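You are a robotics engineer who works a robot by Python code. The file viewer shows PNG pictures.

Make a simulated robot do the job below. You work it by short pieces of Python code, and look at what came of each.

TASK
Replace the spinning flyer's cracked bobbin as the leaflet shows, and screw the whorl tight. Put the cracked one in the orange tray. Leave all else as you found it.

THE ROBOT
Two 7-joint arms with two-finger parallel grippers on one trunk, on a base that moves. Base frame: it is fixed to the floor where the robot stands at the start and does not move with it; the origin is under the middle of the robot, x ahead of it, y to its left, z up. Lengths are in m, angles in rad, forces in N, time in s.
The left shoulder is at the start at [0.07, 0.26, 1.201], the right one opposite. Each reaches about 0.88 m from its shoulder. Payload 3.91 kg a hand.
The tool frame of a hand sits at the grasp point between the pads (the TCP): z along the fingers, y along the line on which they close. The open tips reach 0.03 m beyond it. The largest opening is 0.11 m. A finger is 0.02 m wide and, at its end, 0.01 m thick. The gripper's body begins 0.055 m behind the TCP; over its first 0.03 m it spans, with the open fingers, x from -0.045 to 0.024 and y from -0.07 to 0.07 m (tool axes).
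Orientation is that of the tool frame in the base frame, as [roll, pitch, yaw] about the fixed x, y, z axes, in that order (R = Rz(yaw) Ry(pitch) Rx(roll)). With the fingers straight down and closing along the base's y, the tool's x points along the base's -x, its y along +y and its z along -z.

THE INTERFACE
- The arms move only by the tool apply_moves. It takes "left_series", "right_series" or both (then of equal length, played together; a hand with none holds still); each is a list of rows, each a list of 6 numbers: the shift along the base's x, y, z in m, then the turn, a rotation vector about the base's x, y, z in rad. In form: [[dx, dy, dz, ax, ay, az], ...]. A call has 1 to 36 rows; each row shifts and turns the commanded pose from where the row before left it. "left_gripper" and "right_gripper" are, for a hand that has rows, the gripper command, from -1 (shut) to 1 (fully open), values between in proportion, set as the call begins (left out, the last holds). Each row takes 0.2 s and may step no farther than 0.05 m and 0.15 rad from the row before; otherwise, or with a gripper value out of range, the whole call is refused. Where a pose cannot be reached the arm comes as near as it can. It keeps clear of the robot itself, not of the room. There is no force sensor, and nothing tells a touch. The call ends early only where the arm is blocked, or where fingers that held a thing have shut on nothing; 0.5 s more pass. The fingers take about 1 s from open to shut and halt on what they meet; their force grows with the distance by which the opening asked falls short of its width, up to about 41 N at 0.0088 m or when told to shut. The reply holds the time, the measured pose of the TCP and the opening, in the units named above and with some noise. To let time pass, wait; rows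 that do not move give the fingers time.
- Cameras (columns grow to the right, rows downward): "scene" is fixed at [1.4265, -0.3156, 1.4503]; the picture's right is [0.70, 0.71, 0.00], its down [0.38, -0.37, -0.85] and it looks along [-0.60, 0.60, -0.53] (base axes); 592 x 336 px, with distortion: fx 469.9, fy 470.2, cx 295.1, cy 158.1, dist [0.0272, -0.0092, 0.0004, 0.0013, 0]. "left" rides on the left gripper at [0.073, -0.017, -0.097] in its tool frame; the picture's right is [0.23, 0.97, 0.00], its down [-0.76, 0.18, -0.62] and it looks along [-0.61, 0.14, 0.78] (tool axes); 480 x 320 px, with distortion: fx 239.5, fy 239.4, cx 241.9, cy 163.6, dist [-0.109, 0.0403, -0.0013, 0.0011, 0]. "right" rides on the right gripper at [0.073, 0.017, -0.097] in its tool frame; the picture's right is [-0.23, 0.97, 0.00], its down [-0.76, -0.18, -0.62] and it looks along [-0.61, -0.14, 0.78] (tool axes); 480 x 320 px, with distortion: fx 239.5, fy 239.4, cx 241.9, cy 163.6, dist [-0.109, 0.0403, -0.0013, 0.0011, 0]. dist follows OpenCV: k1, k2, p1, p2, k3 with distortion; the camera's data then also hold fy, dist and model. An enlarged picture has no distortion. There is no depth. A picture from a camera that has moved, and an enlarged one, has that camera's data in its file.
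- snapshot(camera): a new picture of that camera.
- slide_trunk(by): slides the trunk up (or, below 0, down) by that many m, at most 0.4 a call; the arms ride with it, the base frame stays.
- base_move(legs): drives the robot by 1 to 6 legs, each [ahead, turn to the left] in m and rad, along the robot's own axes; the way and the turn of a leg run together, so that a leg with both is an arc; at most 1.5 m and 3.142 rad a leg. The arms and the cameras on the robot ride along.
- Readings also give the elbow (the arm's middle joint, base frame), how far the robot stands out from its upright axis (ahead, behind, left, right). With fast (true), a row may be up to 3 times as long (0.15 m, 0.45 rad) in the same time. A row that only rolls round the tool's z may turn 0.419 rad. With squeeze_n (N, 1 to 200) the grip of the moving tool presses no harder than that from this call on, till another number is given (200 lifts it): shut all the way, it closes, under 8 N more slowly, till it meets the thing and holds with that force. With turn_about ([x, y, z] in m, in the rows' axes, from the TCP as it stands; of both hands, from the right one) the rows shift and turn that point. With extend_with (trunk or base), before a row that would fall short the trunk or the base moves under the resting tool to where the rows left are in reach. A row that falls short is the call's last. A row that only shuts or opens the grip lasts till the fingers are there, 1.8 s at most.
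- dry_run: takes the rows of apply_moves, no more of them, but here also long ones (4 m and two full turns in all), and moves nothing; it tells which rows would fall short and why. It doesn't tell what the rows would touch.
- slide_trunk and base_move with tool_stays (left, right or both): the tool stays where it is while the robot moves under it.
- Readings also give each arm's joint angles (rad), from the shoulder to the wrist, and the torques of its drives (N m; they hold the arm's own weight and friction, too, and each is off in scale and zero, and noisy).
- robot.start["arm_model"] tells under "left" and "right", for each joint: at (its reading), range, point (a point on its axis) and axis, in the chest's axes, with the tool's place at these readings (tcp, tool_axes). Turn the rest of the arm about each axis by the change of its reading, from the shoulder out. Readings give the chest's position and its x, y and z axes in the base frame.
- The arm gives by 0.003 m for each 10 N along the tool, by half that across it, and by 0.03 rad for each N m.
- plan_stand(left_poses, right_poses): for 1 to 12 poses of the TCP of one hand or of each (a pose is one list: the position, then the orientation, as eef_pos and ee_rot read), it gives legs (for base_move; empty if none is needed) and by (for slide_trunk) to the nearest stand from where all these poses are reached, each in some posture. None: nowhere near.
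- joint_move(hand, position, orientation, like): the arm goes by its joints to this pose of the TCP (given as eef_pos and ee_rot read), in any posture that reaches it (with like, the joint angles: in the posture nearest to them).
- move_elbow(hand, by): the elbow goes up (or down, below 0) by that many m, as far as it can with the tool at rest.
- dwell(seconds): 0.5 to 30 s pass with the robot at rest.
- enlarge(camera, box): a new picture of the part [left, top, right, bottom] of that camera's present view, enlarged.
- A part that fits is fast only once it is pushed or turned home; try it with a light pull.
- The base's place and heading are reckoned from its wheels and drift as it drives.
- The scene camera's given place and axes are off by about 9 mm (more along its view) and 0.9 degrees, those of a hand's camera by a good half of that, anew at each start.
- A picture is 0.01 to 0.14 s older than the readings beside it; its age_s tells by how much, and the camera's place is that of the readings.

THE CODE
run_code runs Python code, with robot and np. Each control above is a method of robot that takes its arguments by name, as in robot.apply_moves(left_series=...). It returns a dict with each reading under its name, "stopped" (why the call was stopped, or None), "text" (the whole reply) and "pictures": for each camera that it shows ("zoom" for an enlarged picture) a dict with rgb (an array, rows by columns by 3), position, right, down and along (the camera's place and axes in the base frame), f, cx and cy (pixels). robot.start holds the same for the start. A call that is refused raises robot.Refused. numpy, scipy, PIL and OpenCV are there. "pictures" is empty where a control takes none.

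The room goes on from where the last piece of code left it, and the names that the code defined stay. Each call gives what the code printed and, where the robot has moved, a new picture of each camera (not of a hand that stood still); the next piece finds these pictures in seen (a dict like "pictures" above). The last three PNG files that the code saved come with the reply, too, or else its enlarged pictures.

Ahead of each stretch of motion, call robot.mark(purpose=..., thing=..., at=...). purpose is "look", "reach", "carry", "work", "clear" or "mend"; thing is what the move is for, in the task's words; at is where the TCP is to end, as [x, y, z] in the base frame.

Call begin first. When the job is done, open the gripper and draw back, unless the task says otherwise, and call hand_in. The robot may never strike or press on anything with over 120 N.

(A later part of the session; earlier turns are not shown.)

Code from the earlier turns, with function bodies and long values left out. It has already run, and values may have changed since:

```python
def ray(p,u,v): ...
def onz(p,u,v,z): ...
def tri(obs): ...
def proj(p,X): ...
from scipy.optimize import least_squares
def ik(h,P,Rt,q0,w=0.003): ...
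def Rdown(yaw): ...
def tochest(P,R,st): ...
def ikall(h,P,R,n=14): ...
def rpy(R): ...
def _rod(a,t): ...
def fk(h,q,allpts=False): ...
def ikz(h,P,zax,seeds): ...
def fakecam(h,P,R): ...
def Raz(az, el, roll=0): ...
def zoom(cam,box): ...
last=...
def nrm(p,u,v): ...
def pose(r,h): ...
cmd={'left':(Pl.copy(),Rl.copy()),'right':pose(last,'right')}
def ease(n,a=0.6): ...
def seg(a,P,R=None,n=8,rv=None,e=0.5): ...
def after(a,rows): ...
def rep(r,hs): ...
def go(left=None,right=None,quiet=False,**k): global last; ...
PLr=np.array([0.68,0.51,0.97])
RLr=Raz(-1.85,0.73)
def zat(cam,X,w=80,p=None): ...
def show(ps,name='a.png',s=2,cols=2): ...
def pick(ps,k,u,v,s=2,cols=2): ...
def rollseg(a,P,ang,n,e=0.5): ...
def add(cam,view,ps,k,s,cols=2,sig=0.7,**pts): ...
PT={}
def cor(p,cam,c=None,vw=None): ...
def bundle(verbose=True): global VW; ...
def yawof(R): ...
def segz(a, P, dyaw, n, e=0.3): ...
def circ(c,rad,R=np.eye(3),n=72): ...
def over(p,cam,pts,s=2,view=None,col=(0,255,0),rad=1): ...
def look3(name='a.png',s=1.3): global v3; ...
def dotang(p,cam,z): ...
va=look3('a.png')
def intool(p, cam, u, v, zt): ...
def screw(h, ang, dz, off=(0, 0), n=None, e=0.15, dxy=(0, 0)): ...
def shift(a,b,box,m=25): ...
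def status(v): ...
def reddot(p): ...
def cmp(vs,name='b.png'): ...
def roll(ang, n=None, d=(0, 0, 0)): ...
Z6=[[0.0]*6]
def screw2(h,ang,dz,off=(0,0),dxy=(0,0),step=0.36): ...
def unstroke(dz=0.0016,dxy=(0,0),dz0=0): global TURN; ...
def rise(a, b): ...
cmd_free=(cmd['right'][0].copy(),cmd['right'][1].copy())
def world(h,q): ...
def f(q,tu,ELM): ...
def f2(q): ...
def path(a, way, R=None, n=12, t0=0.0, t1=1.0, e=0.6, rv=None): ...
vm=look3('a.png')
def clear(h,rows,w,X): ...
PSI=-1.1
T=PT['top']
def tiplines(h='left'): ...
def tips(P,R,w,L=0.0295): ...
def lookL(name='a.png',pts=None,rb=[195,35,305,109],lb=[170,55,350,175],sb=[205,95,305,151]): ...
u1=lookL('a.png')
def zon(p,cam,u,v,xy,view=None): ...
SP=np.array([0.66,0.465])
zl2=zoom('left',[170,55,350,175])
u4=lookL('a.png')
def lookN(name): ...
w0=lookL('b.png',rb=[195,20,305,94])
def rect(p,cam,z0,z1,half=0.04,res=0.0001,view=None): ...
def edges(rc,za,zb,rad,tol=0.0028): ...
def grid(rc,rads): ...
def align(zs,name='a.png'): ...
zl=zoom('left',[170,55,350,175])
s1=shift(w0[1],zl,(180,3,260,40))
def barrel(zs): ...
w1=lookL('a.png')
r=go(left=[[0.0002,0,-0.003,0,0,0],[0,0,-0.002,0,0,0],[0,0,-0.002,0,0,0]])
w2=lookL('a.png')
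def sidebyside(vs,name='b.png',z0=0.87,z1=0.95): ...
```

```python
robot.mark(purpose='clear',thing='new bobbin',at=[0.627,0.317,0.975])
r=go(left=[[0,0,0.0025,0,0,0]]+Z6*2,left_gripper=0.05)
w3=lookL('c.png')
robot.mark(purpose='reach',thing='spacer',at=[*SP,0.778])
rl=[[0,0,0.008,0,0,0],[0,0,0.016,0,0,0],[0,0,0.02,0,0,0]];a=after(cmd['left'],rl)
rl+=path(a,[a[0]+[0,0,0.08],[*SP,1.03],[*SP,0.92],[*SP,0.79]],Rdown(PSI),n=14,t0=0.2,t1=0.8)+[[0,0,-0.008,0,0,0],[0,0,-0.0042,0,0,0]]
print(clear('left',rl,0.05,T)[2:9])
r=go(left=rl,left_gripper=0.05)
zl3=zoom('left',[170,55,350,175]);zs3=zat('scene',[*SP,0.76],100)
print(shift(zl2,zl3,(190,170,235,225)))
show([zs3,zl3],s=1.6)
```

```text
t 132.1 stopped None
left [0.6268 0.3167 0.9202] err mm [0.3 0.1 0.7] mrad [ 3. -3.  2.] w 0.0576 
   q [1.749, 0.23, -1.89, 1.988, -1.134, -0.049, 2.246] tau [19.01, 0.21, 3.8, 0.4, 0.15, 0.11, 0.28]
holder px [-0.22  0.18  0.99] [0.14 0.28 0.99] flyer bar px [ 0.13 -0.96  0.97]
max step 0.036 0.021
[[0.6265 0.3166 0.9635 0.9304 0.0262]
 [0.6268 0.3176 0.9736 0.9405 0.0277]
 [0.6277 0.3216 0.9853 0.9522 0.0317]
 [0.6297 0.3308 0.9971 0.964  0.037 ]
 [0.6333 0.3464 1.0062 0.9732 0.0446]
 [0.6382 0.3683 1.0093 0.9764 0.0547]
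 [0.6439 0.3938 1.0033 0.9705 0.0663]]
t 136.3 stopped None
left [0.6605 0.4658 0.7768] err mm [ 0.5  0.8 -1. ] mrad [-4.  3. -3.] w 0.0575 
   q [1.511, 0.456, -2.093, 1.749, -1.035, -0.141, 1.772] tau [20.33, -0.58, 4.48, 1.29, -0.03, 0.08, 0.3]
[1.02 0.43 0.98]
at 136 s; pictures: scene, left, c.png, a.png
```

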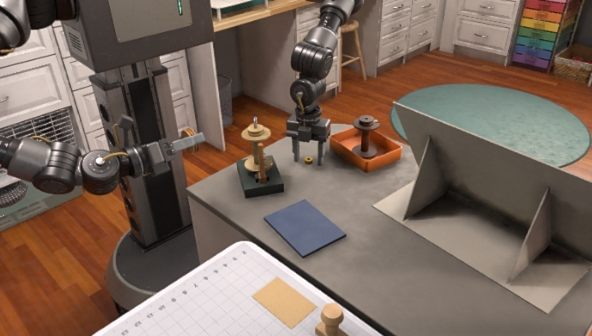

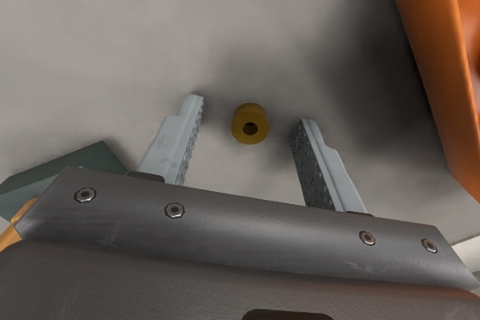

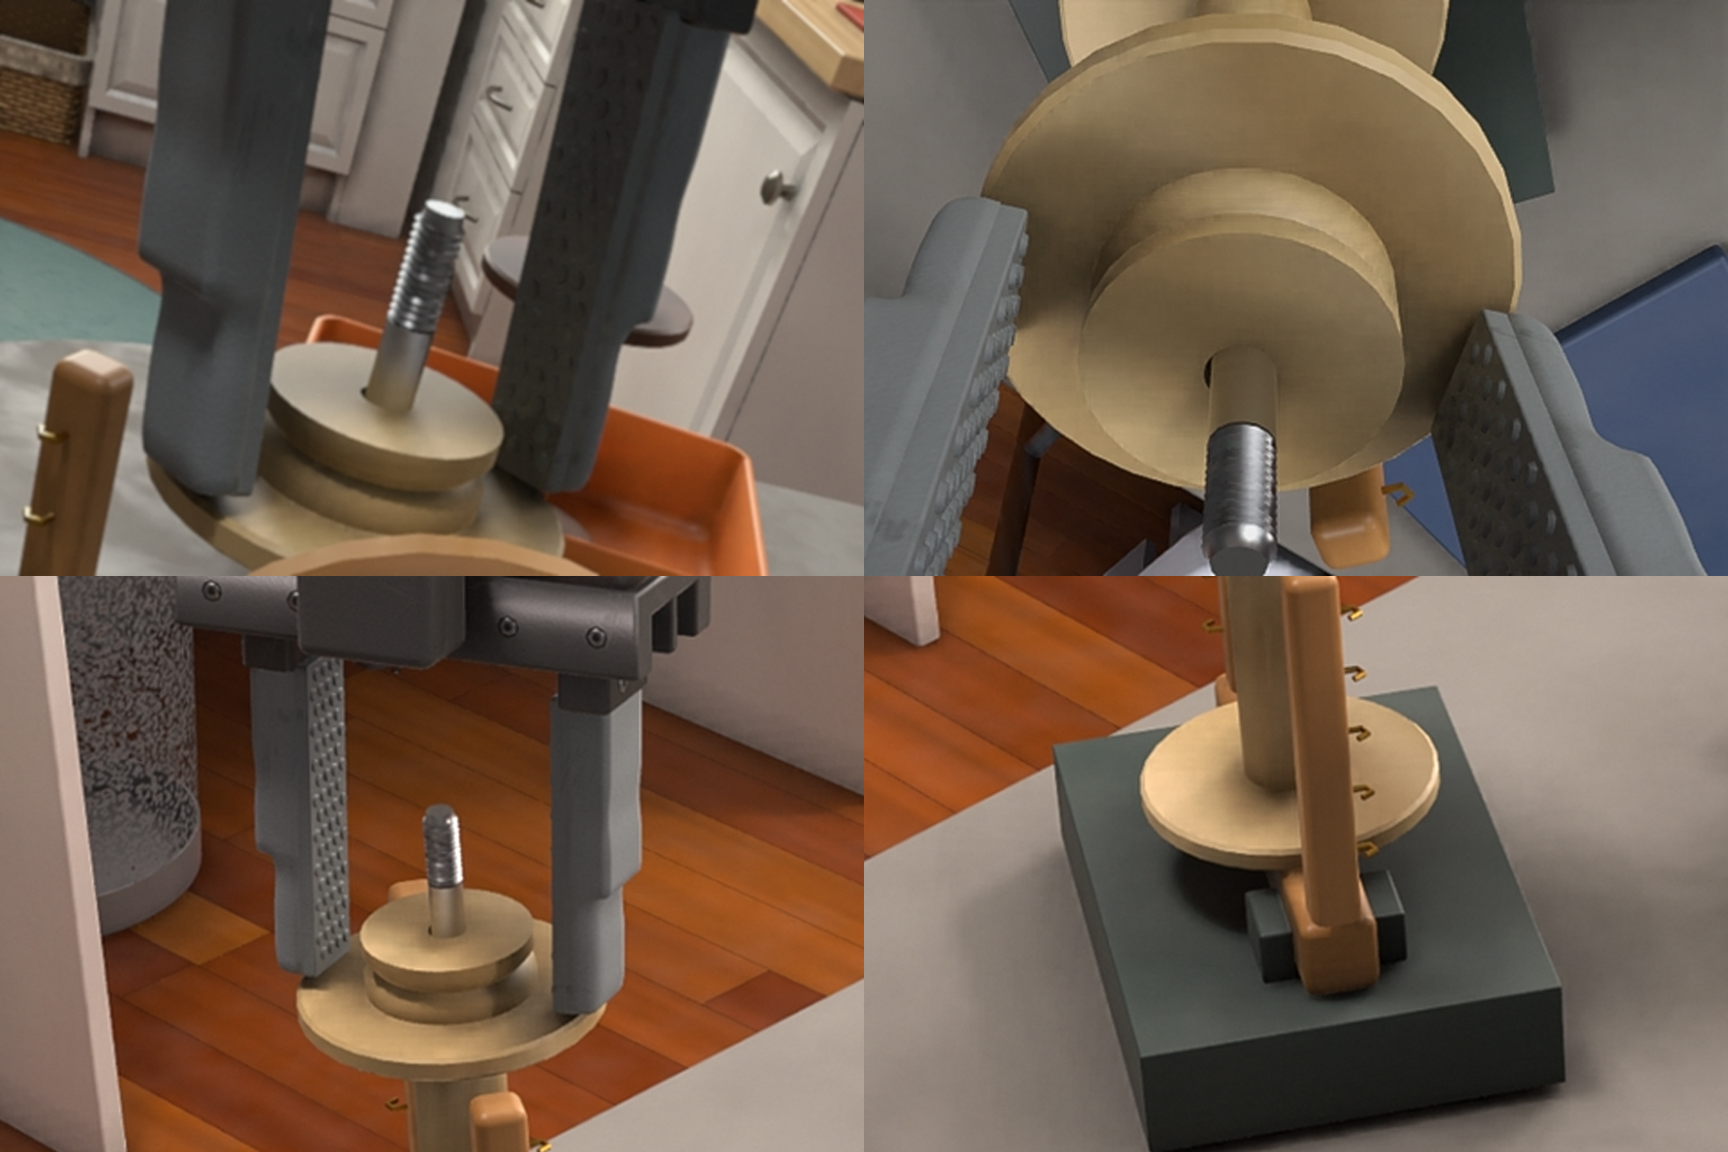

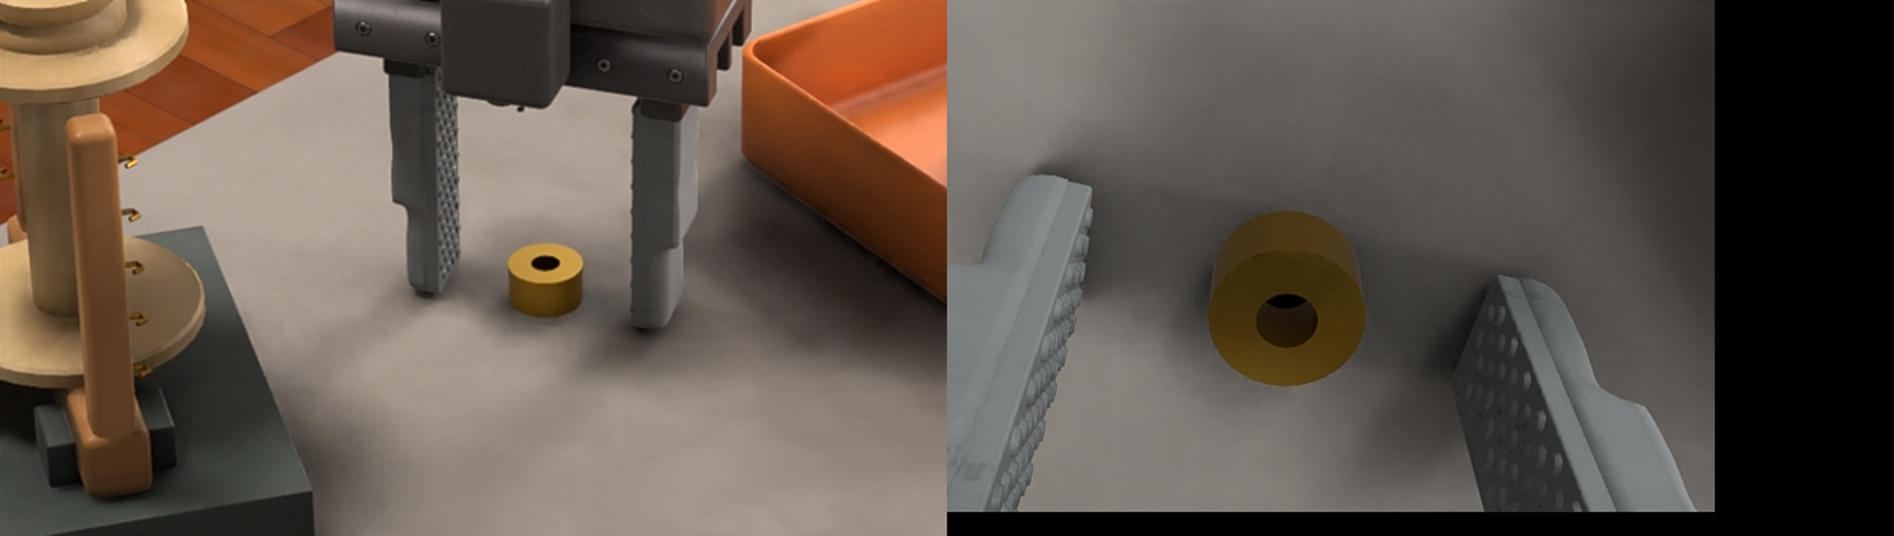

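```python
r=go(left=Z6,left_gripper=-1,squeeze_n=18);assert 0.017<r['left_grip_width']<0.024
robot.mark(purpose='carry',thing='spacer',at=[0.629,0.313,0.935])
Ph=np.array([0.6285,0.3133,0.971])
rl=path(cmd['left'],[[*SP,0.92],[*SP,1.03],[*Ph[:2],1.02],Ph],n=16)
r=go(left=rl)
def alignS(zs,rad=0.011,name='a.png'):
    a=rect(zoom('right',[205,25,295,85]),'right',0.895,0.97,view='R5');b=rect(zoom('scene',[205,95,305,151]),'scene',0.895,0.97)
    for n,rc in (('right',a),('scene',b)):
        print(n,rc[3],'shaft',edges(rc,0.908,0.913,0.004,0.001).round(2),'part',[edges(rc,z,z+0.004,rad).round(2) for z in zs])
    l=zoom('left',[205,85,295,145])
    show([grid(a,[0.004,rad]),grid(b,[0.004,rad]),over(l,'left',[],s=1.66)],name,s=1);return a,b,l
s0=alignS([0.94,0.944])
```

```text
t 138.7 stopped None
left [0.6609 0.4656 0.777 ] err mm [ 0.9  0.6 -0.8] mrad [ 1. -2. -1.] w 0.0205 
   q [1.513, 0.452, -2.093, 1.747, -1.038, -0.145, 1.773] tau [20.36, -0.25, 4.28, 1.3, -0.07, 0.21, 0.26]
max step 0.0321 0.0
t 142.3 stopped None
left [0.6298 0.3139 0.9706] err mm [ 1.3  0.6 -0.4] mrad [2. 1. 0.] w 0.0204 
   q [1.897, 0.138, -1.906, 1.909, -1.192, 0.211, 2.262] tau [20.13, 1.36, 4.41, -1.78, -0.03, 0.09, 0.3]
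right [ 0.9801 -0.1985] shaft [-0.45  3.93] part [array([-0.79, 10.6 ]), array([-0.62, 10.8 ])]
scene [0.6142 0.7891] shaft [-0.11  3.89] part [array([ 1.15, 11.96]), array([ 1.2 , 12.19])]
at 142 s; pictures: scene, left, a.png
```

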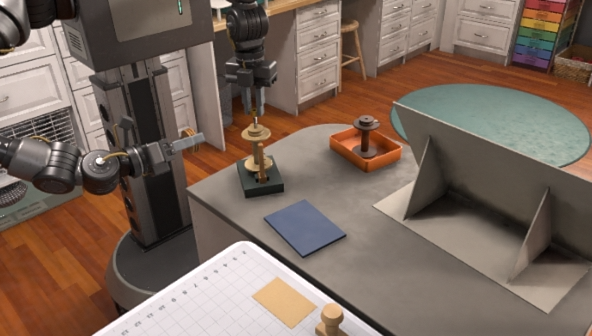

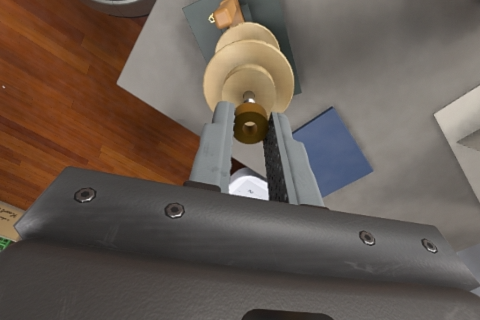

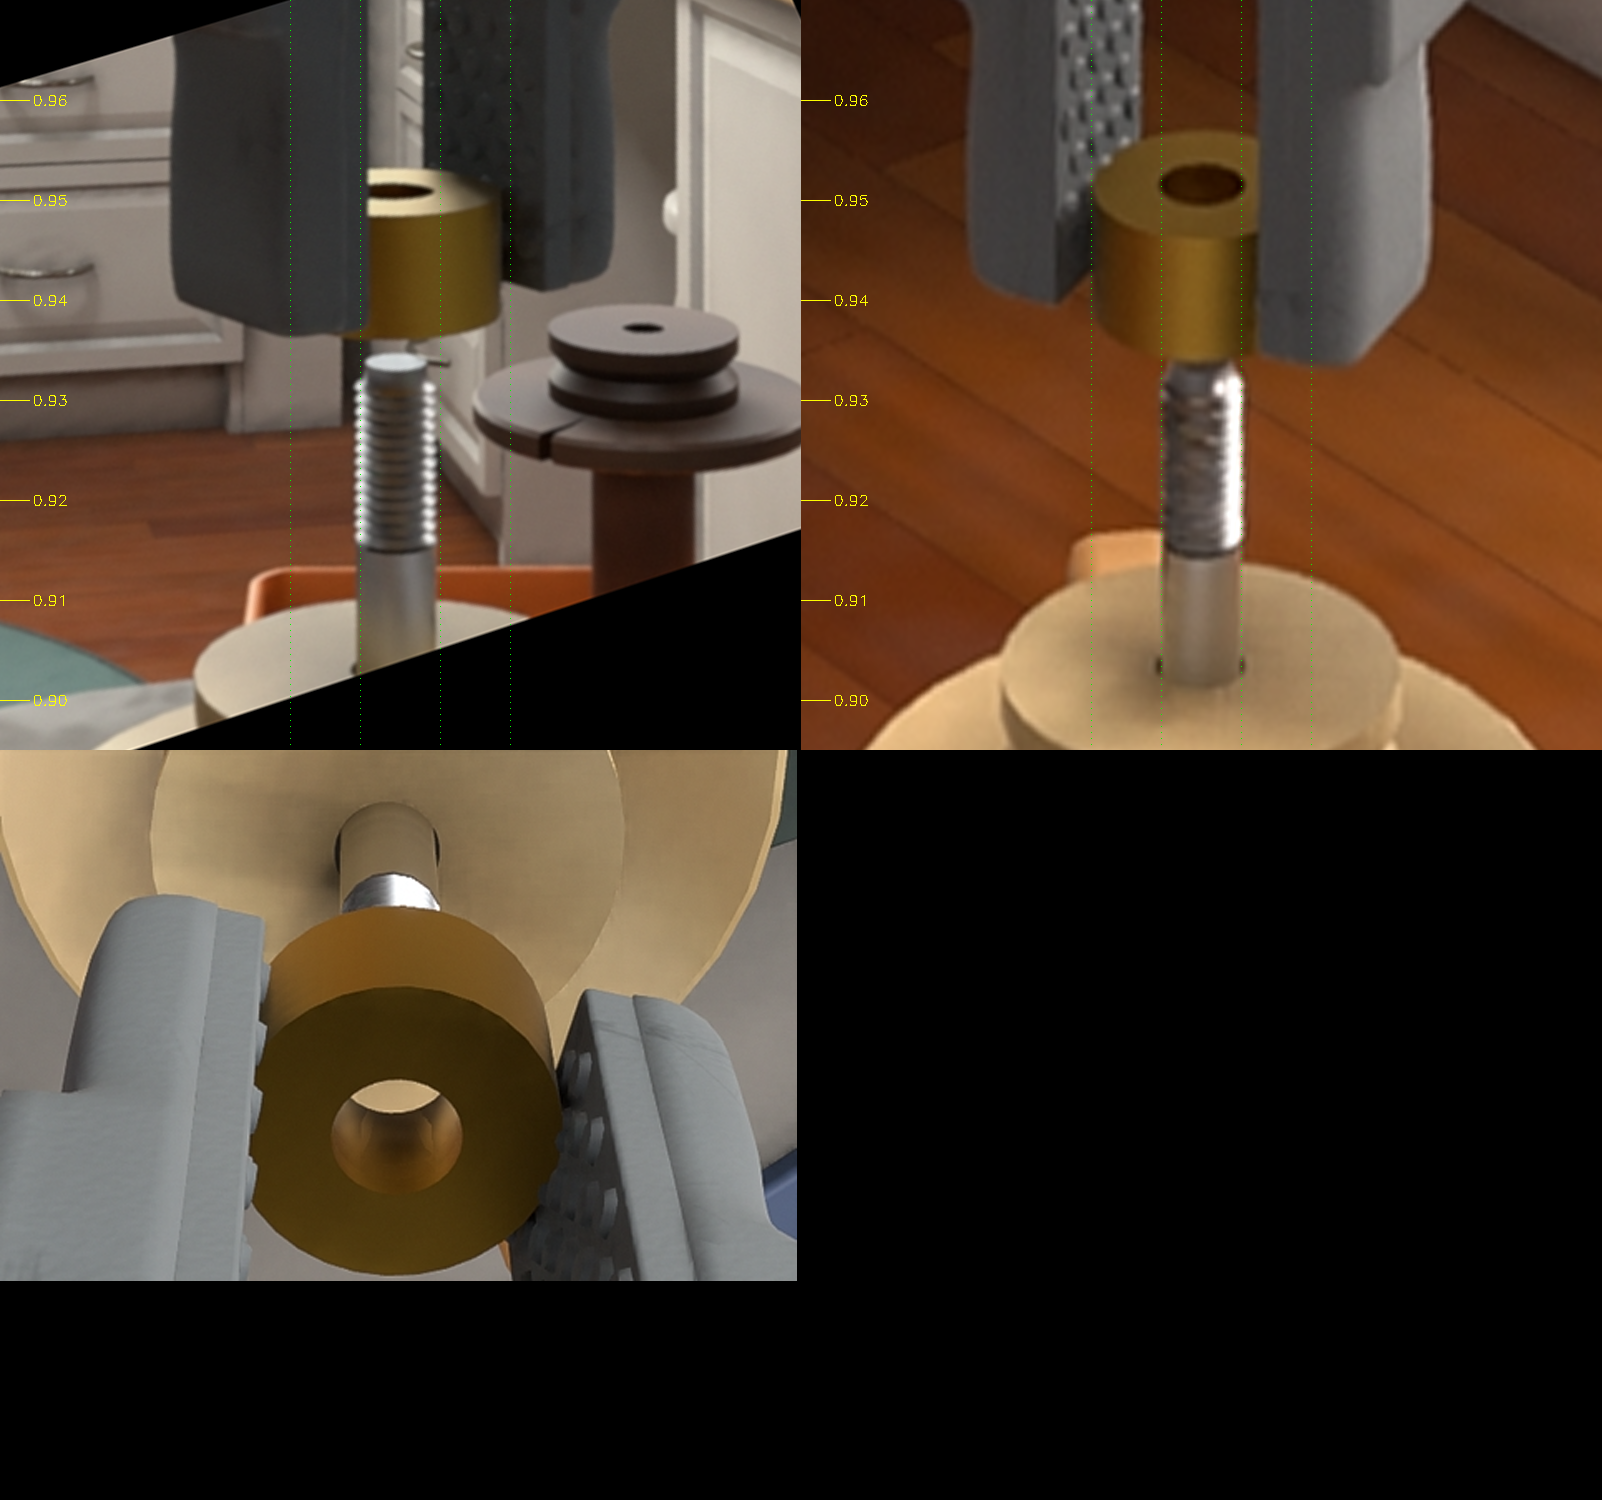

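```python
r=go(left=[[0.0002,-0.0003,-0.002,0,0,0],[0.0001,-0.0001,-0.003,0,0,0],[0,0,-0.003,0,0,0],[0,0,-0.003,0,0,0]])
s1=alignS([0.93,0.934]);sh=shift(s0[2],s1[2],(190,235,290,300));print('in hand',sh)
assert r['left_eef_pos'][2]-cmd['left'][0][2]<0.0018 and abs(sh[1])<2.5
r=go(left=seg(cmd['left'],[*cmd['left'][0][:2],0.9325],n=7))
s2=lookL('b.png')
```

```text
t 143.6 stopped None
left [0.6297 0.3122 0.9585] err mm [ 0.9 -0.7 -1.5] mrad [ 0. -0.  0.] w 0.0204 
   q [1.874, 0.133, -1.916, 1.899, -1.187, 0.188, 2.255] tau [21.28, 0.05, 4.47, -1.49, -0.22, 0.18, 0.29]
right [ 0.98   -0.1992] shaft [-0.45  3.88] part [array([ 0.46, 10.74]), array([ 0.39, 10.68])]
scene [0.6142 0.7891] shaft [-0.15  3.84] part [array([ 1.38, 12.36]), array([ 1.73, 12.03])]
in hand [  0.77 -17.87   0.47]
Traceback (most recent call last):
  File "code64", line 4, in <module>
    assert r['left_eef_pos'][2]-cmd['left'][0][2]<0.0018 and abs(sh[1])<2.5
           ^^^^^^^^^^^^^^^^^^^^^^^^^^^^^^^^^^^^^^^^^^^^^^^^^^^^^^^^^^^^^^^^
AssertionError
at 144 s; pictures: scene, left, a.png
```

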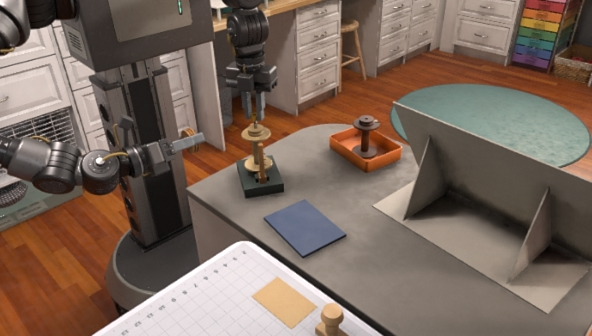

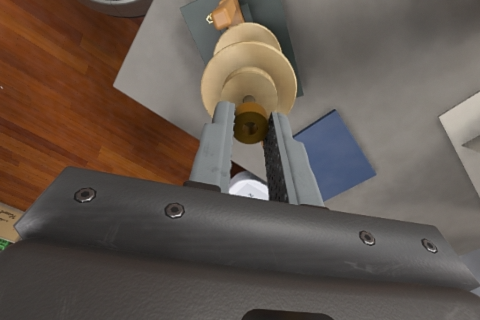

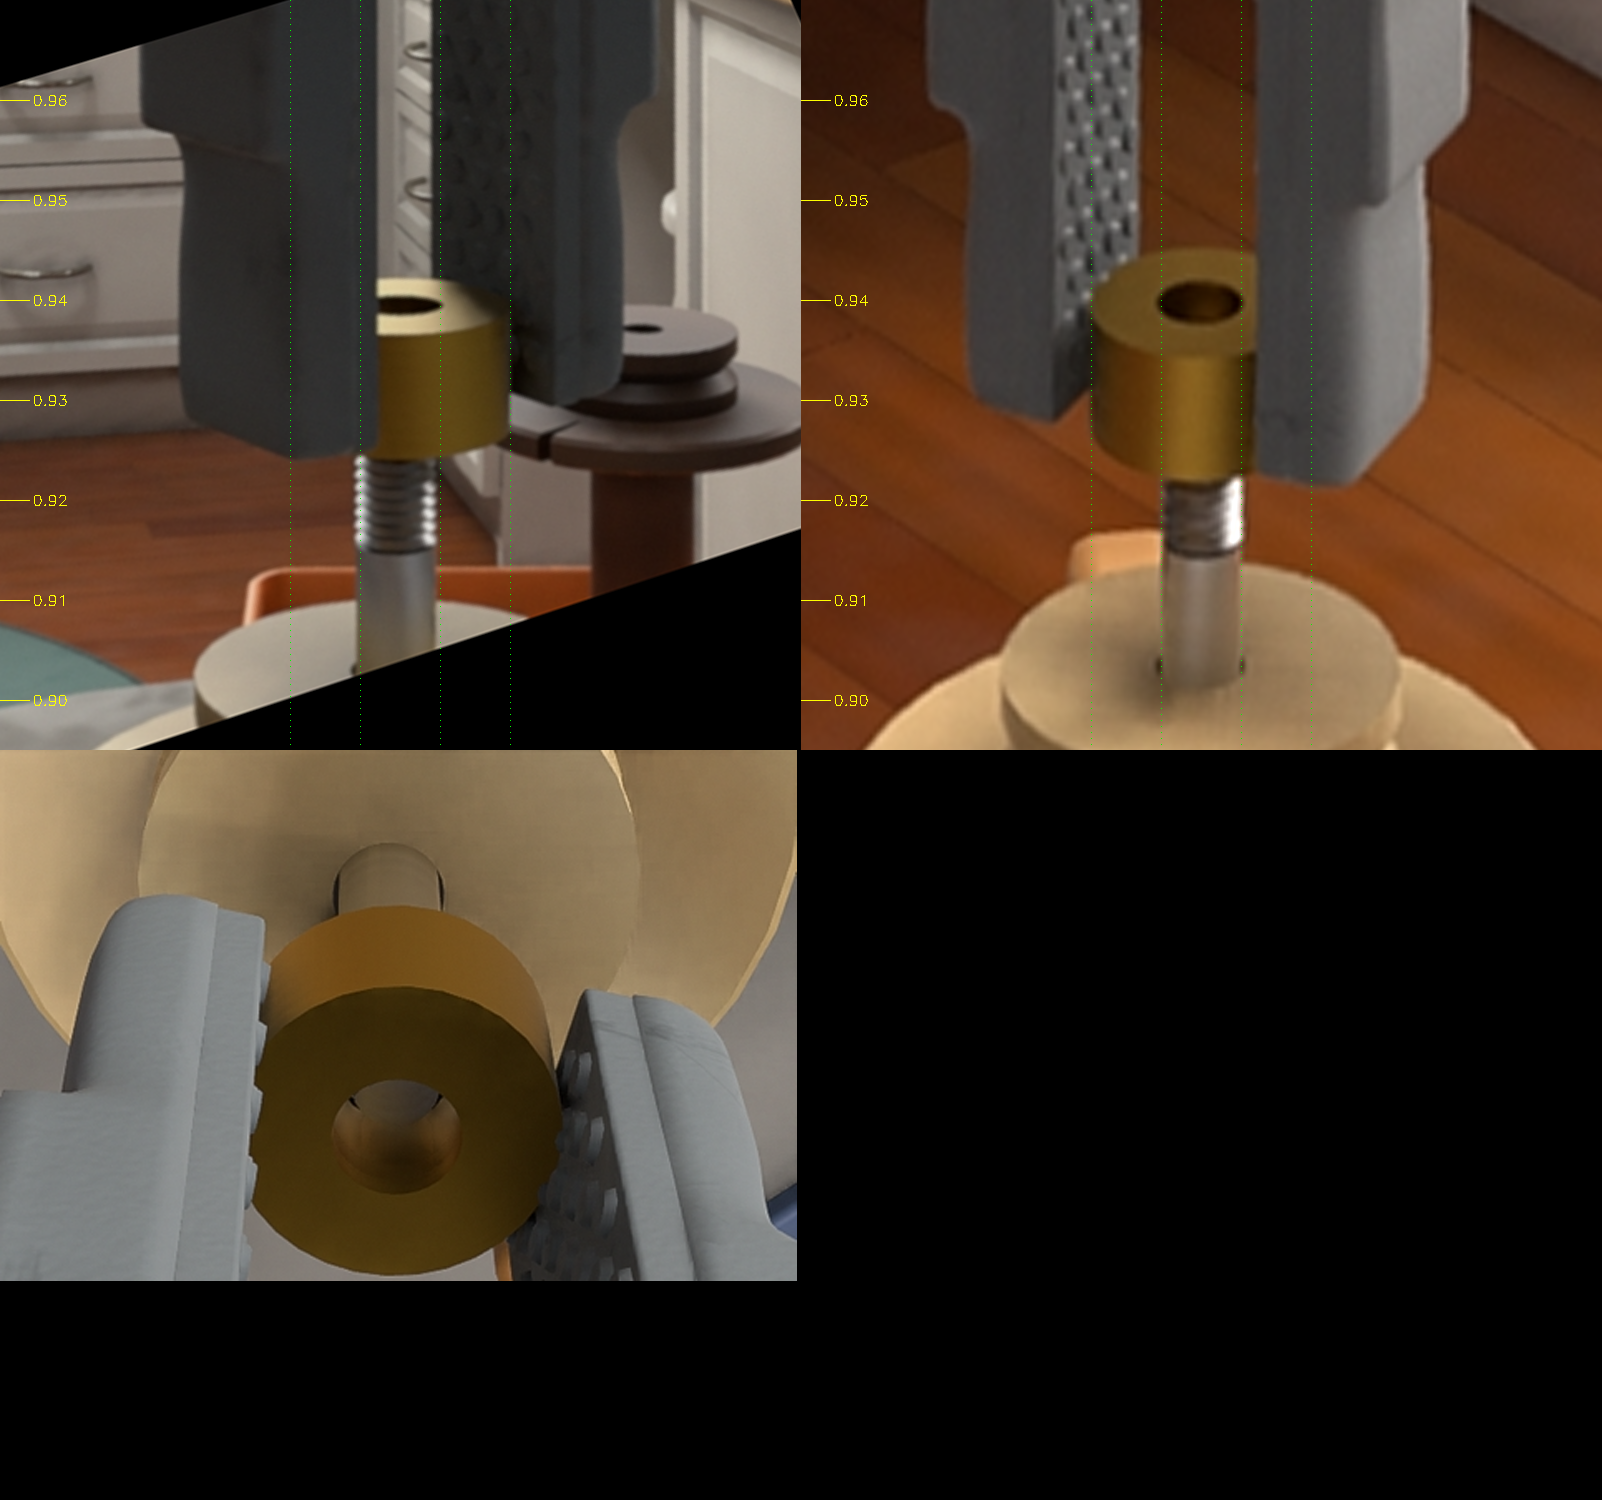

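```python
r=go(left=seg(cmd['left'],[cmd['left'][0][0]-0.0002,cmd['left'][0][1]+0.0002,0.9333],n=6))
s2=lookL('a.png');sidebyside([u1,s2])
```

```text
t 145.2 stopped None
left [0.6306 0.3118 0.9338] err mm [ 2.  -1.3  0.5] mrad [ 0. -0.  0.] w 0.0208 
   q [1.822, 0.124, -1.941, 1.883, -1.173, 0.134, 2.244] tau [19.1, -0.49, 4.05, -0.5, -0.07, 0.06, 0.41]
holder px [-0.22  0.18  0.98] [0.09 0.1  1.  ] flyer bar px [-0.   -0.65  0.96]
at 145 s; pictures: scene, left, a.png, b.png
```

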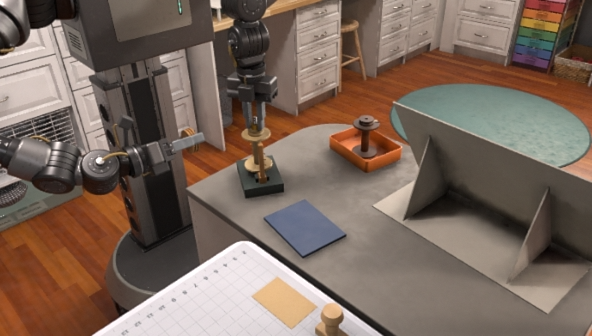

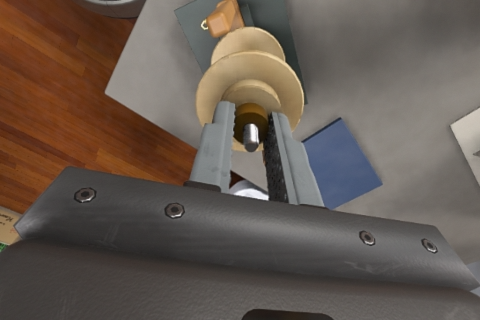

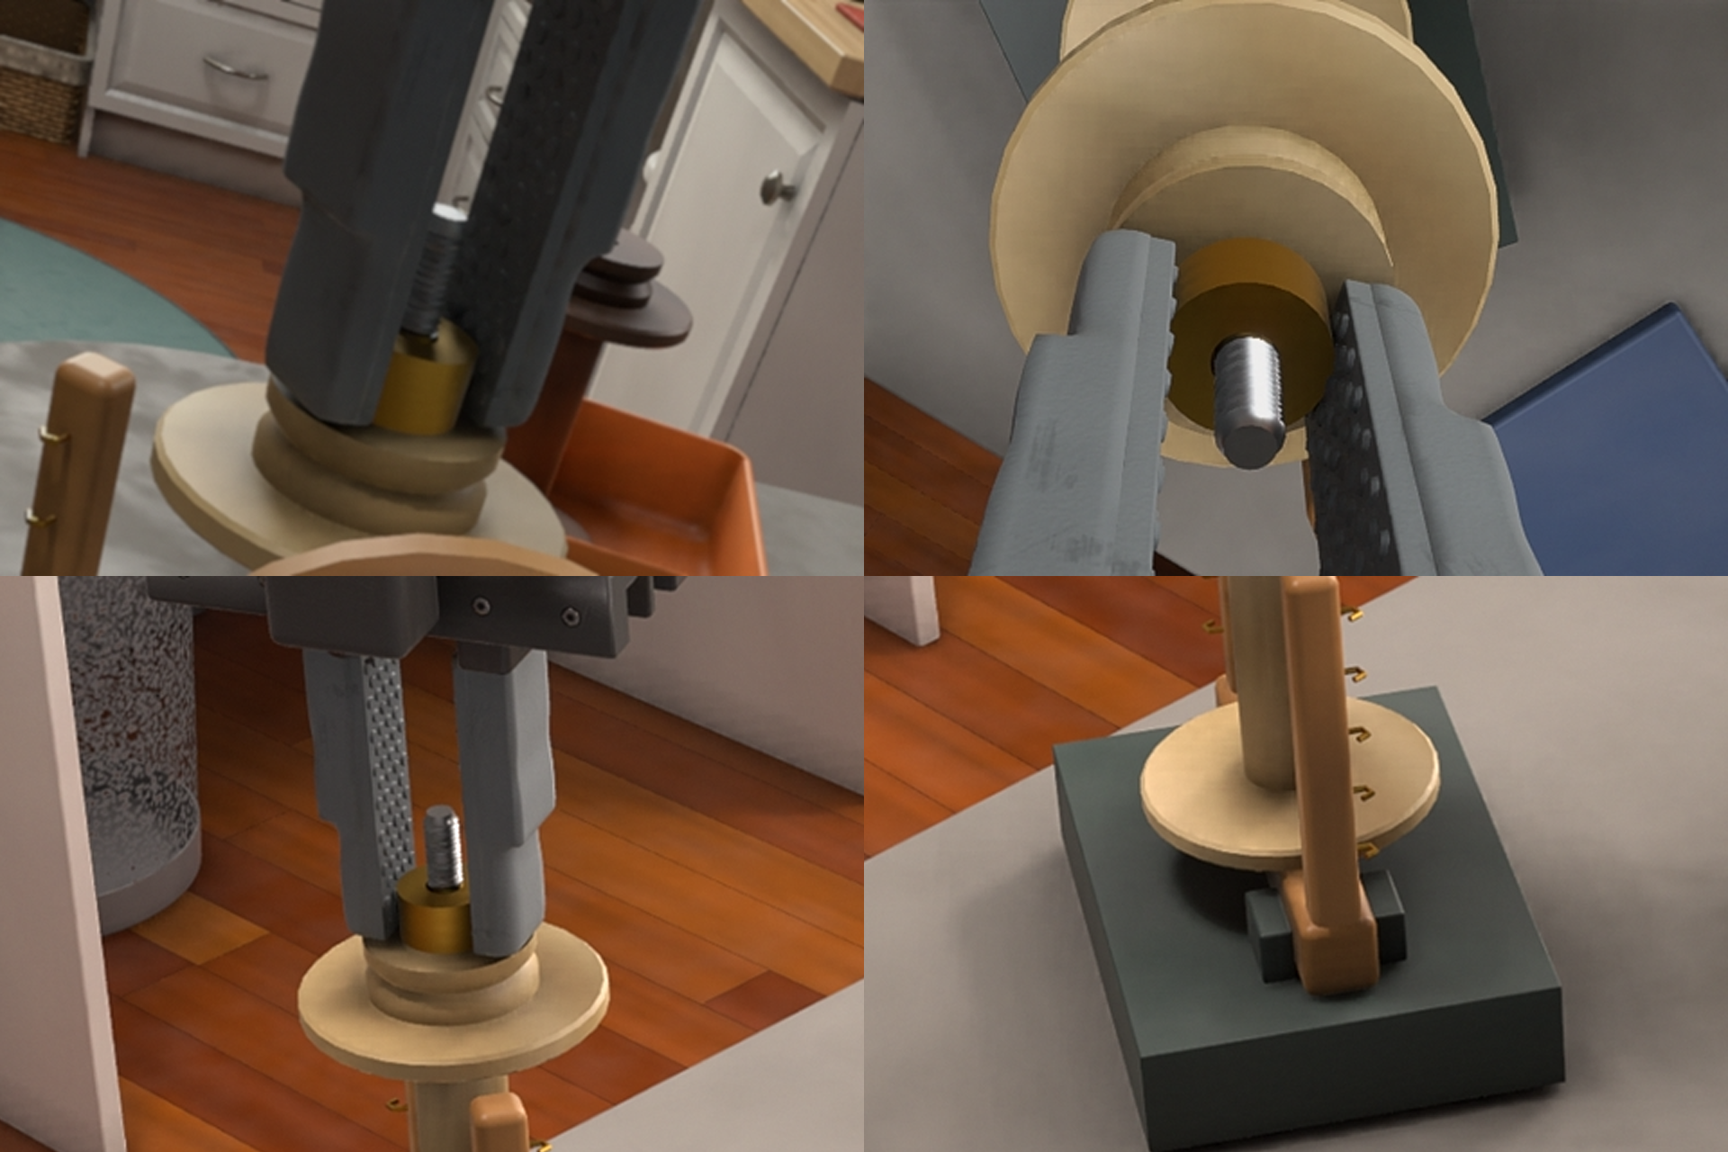

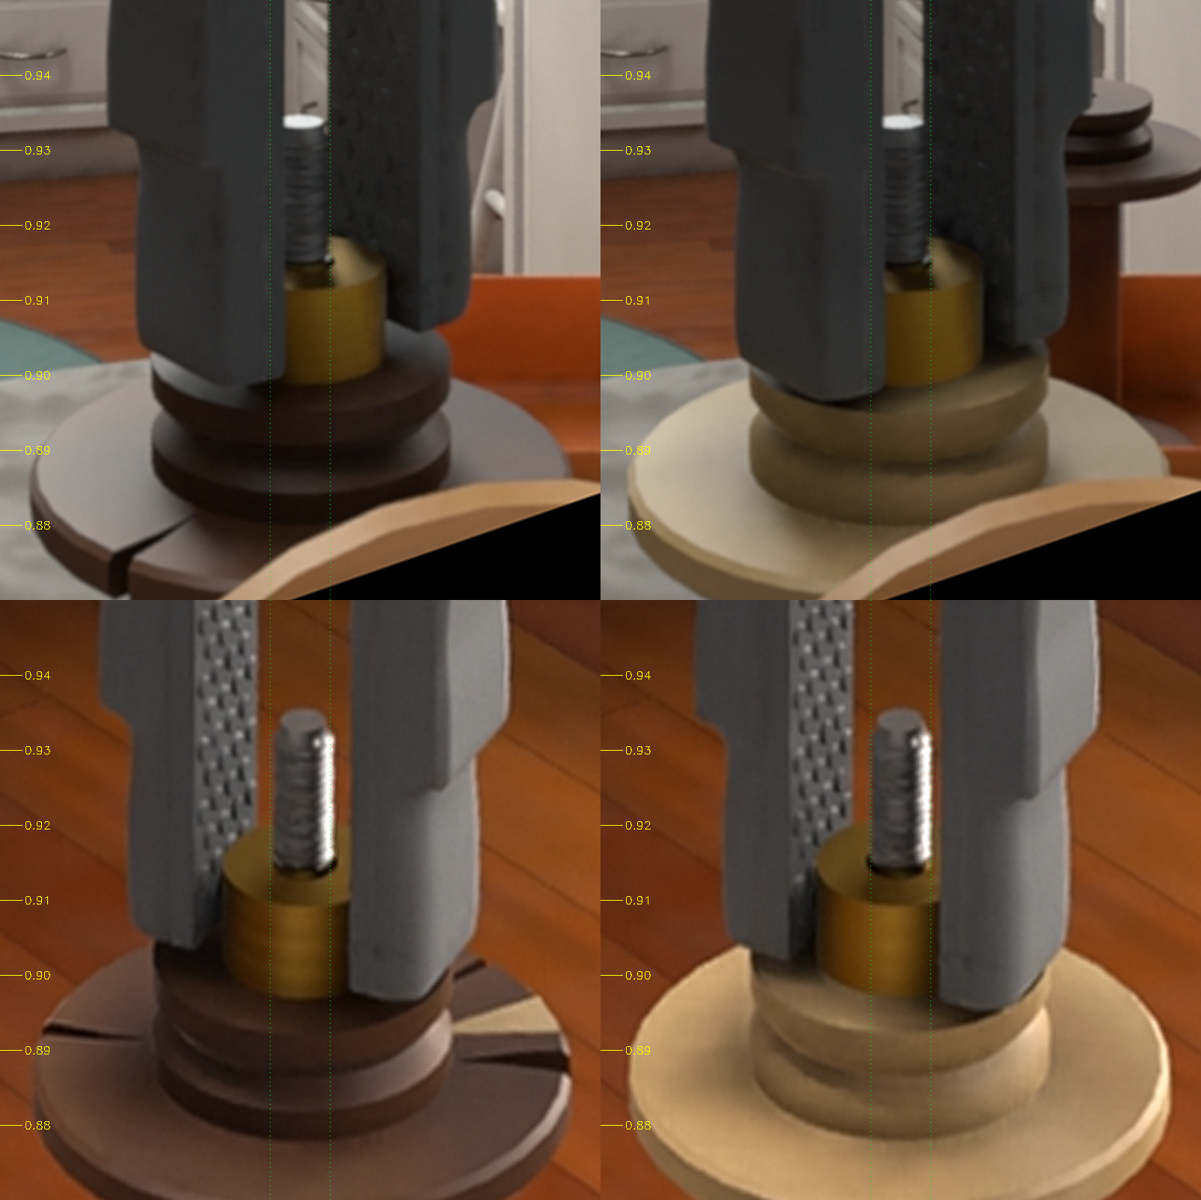

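```python
robot.mark(purpose='clear',thing='spacer',at=PLr.tolist())
r=go(left=[[0,0,0.0015,0,0,0]]+Z6*2,left_gripper=0.0,quiet=True)
rl=[[0,0,0.008,0,0,0],[0,0,0.016,0,0,0]];a=after(cmd['left'],rl)
rl+=path(a,[a[0]+[0,0,0.07],[0.66,0.42,1.03],PLr],RLr,n=12,t0=0.15)
print(clear('left',rl,0.09,T)[:6])
r=go(left=rl,left_gripper=1)
zL8=zoom('left',[190,92,280,152]);zL8f=zoom('left',[170,0,320,100]);zL8n=zoom('left',[320,35,460,128]);zR8=zoom('right',[195,35,305,109]);zS9=zoom('scene',[205,100,305,156])
pj=[zL8,zL8f,zL8n,zR8];show(pj)
print('whorl in hand',shift(vm[0],zoom('right',[150,70,350,204]),(205,262,240,296)))
```

```text
max step 0.0309 0.13
[[0.6286 0.3131 0.9428 0.9108 0.0511]
 [0.6286 0.3131 0.9588 0.9268 0.0462]
 [0.6288 0.3136 0.9669 0.9349 0.0461]
 [0.6295 0.316  0.9773 0.945  0.0457]
 [0.6312 0.3222 0.9891 0.9552 0.0477]
 [0.6346 0.334  1.0006 0.9649 0.0516]]
t 149.4 stopped None
left [0.6804 0.5105 0.9695] err mm [ 0.4  0.5 -0.5] mrad [-2.  2.  6.] w 0.11 
   q [1.703, 0.934, -1.941, 1.695, -0.778, 0.747, 0.731] tau [19.22, -3.55, 5.71, 0.74, 1.01, 0.48, 0.39]
whorl in hand [0.02 2.   0.86]
at 149 s; pictures: scene, left, a.png
```

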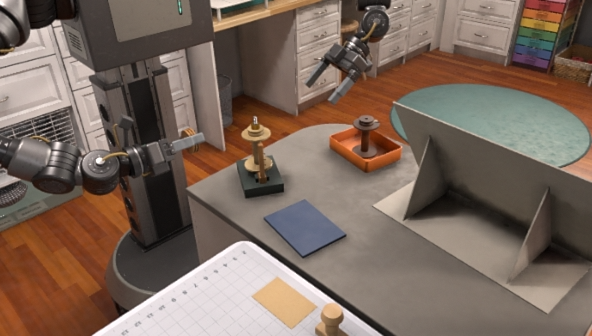

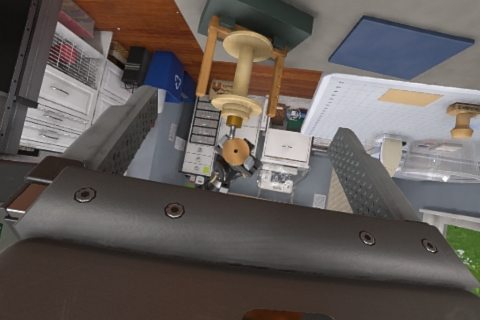

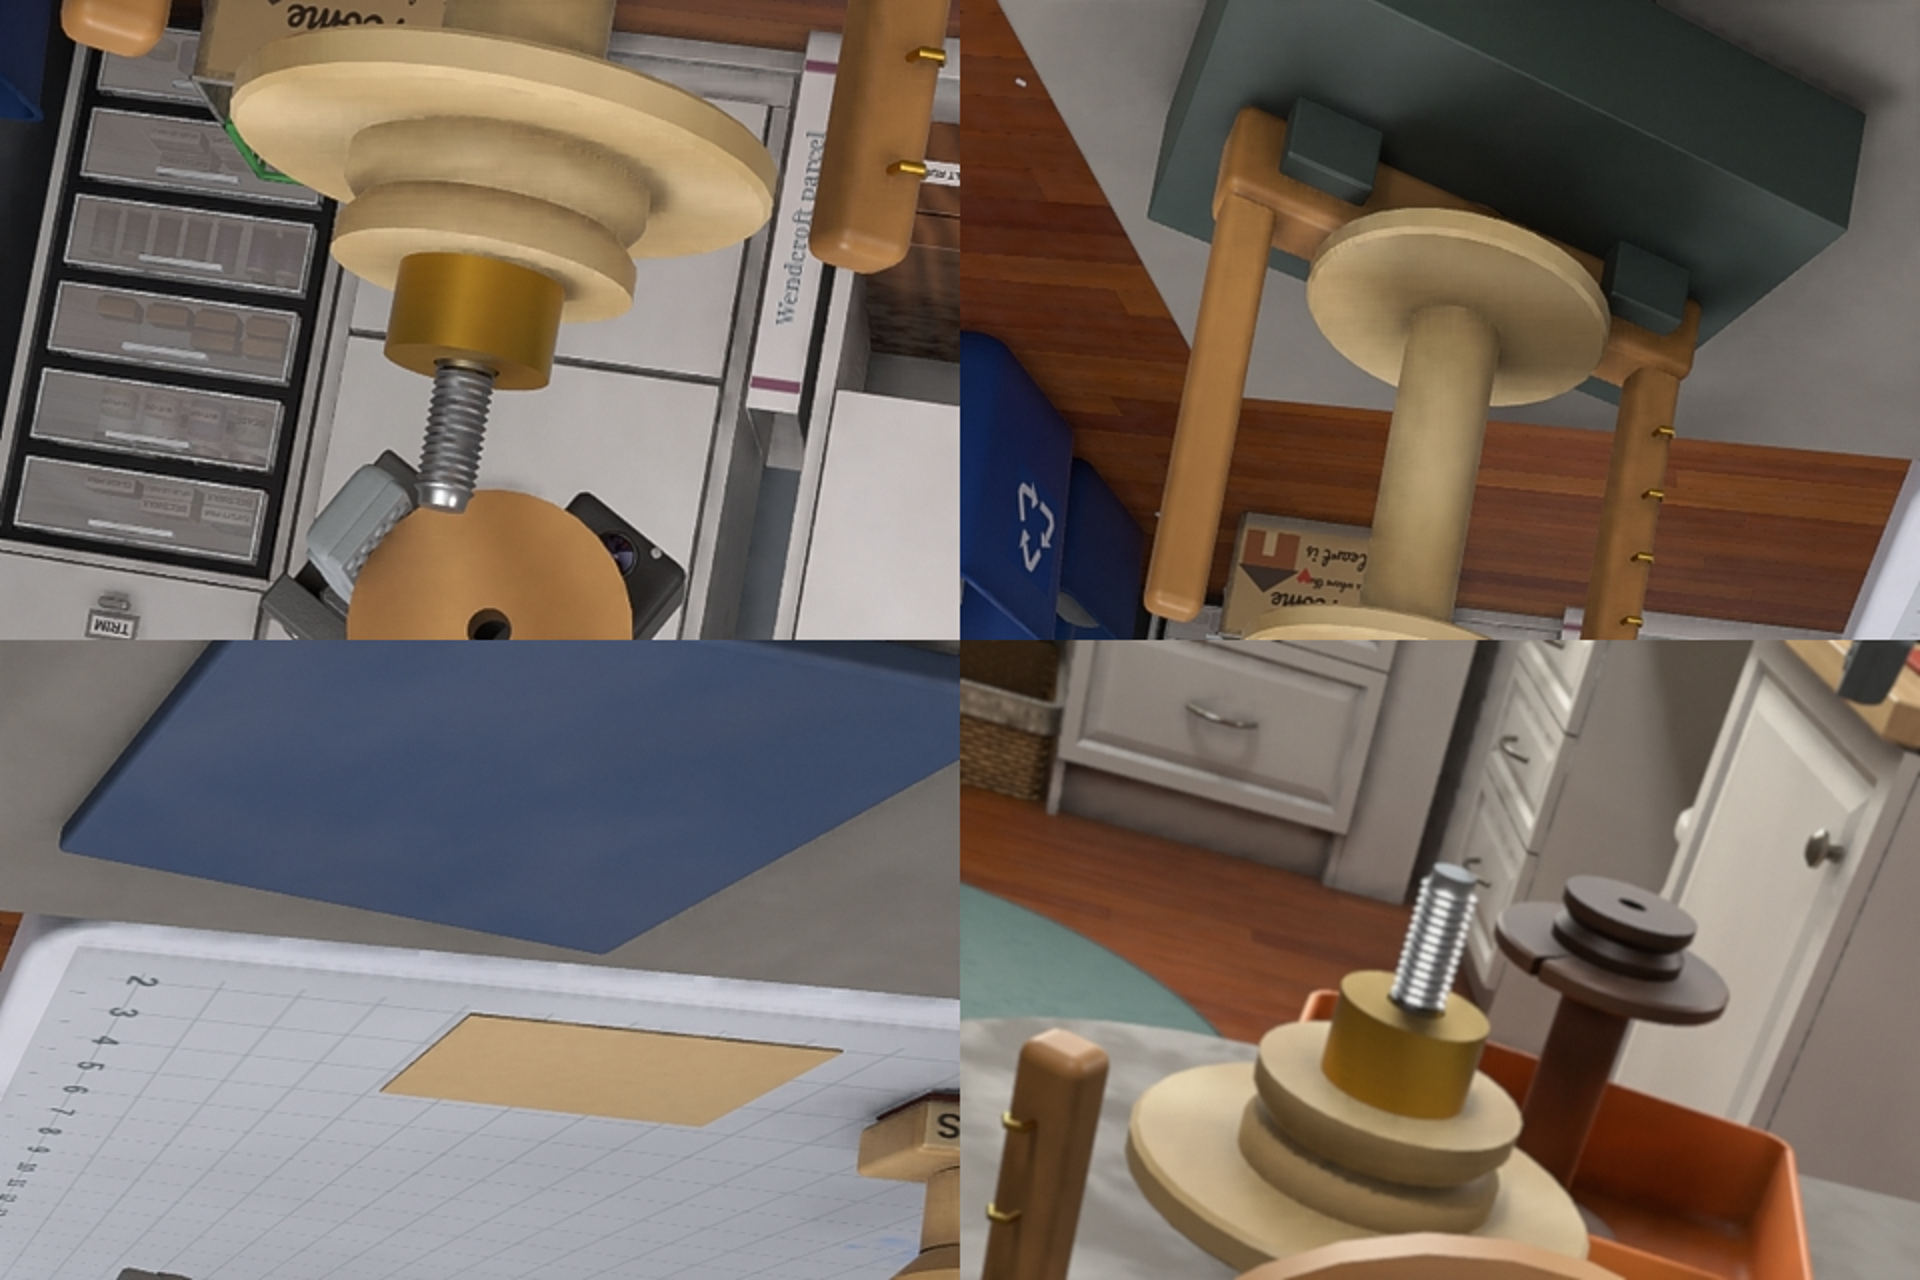

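```python
def register(view,cam,obs):
    def f(v): return np.r_[np.concatenate([(proj(cor(p,cam,vw=v),PT[n])-[u,w])/sg for n,(p,u,w),sg in obs]),v/np.r_[[0.0007]*3,[0.0015]*3]]
    s=least_squares(f,np.zeros(6),x_scale=0.001,method='lm');print(s.fun.round(1));return s.x
vL8=register('L8','left',[('top',pick(pj,0,442,506),1.0),('A',pick(pj,1,1148,216),0.7),('C',pick(pj,1,1847,229),0.7),('M1',pick(pj,2,62,848),2),('M2',pick(pj,2,606,952),2)])
CL8=cor(zL8,'left',vw=vL8)
def fixL(p):
    # the left hand stands still: use the registered pose
    q=dict(p)
    for k in ('position','right','down','along'): q[k]=zL8[k]
    return q
VW['L8']=vL8
Ph=np.array([0.6312,0.3138,0.9605])
robot.mark(purpose='carry',thing='whorl',at=[0.629,0.313,0.94])
rr=path(cmd['right'],[[0.62,0.2,1.02],Ph+[0,0,0.095],Ph+[0,0,0.014]],cmd_free[1],n=17,t1=0.94)+[[0,0,-0.008,0,0,0],[0,0,-0.004,0,0,0],[0,0,-0.002,0,0,0]]
c=clear('right',rr,0.055,T);print(c[8:]);print(robot.dry_run(right_series=rr)['text'])
assert c[:,4].min()>0.027
r=go(right=rr)
def alignW(name='a.png',z0=0.895,z1=0.97):
    l=fixL(zoom('left',[180,102,290,176]));sc=zoom('scene',[205,95,305,151]);h=zoom('right',[150,70,350,204])
    a=rect(l,'left',z0,z1,view='L8');b=rect(sc,'scene',z0,z1)
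    hold=zoom('scene',[210,145,310,201])
    show([grid(a,[0.004,0.028]),grid(b,[0.004,0.028]),over(h,'right',[],s=1.66),over(hold,'scene',[],s=1.35)],name,s=1)
    print('holder px',shift(va[2],hold,(185,245,240,325)),shift(va[2],hold,(410,210,450,290)))
    return dict(a=a,b=b,l=l,sc=sc,h=h,hold=hold,r=last)
x0=alignW()
```

```text
[ 0.3  0.4  0.3  0.5 -0.  -0.6 -0.5 -0.5 -0.1 -0.3  0.9  0.1  0.  -0.
  0.9 -0.5]
max step 0.0223 0.139
[[0.6253 0.2576 1.0185 0.9713 0.0728]
 [0.6271 0.2744 1.0197 0.9734 0.0654]
 [0.6286 0.2882 1.0173 0.9726 0.0574]
 [0.6297 0.2986 1.012  0.9694 0.0501]
 [0.6304 0.3058 1.0046 0.9646 0.0437]
 [0.6308 0.3102 0.9963 0.9591 0.0386]
 [0.6311 0.3125 0.9882 0.9537 0.0349]
 [0.6312 0.3136 0.9808 0.9488 0.0321]
 [0.6312 0.3138 0.9745 0.9425 0.0294]
 [0.6312 0.3138 0.9665 0.9345 0.0281]
 [0.6312 0.3138 0.9625 0.9305 0.0283]
 [0.6312 0.3138 0.9605 0.9285 0.0286]]
every row is in reach
t 153.6 stopped None
right [0.6304 0.3144 0.9591] err mm [-0.8  0.6 -1.4] mrad [-2.  2. -6.] w 0.0547 
   q [2.04, -0.244, -2.154, 1.642, -0.841, 0.408, -2.819] tau [20.92, 4.62, 6.0, -3.68, 0.06, -0.13, -0.07]
holder px [-0.04  0.1   0.99] [0.05 0.02 1.  ]
at 154 s; pictures: scene, right, a.png
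```

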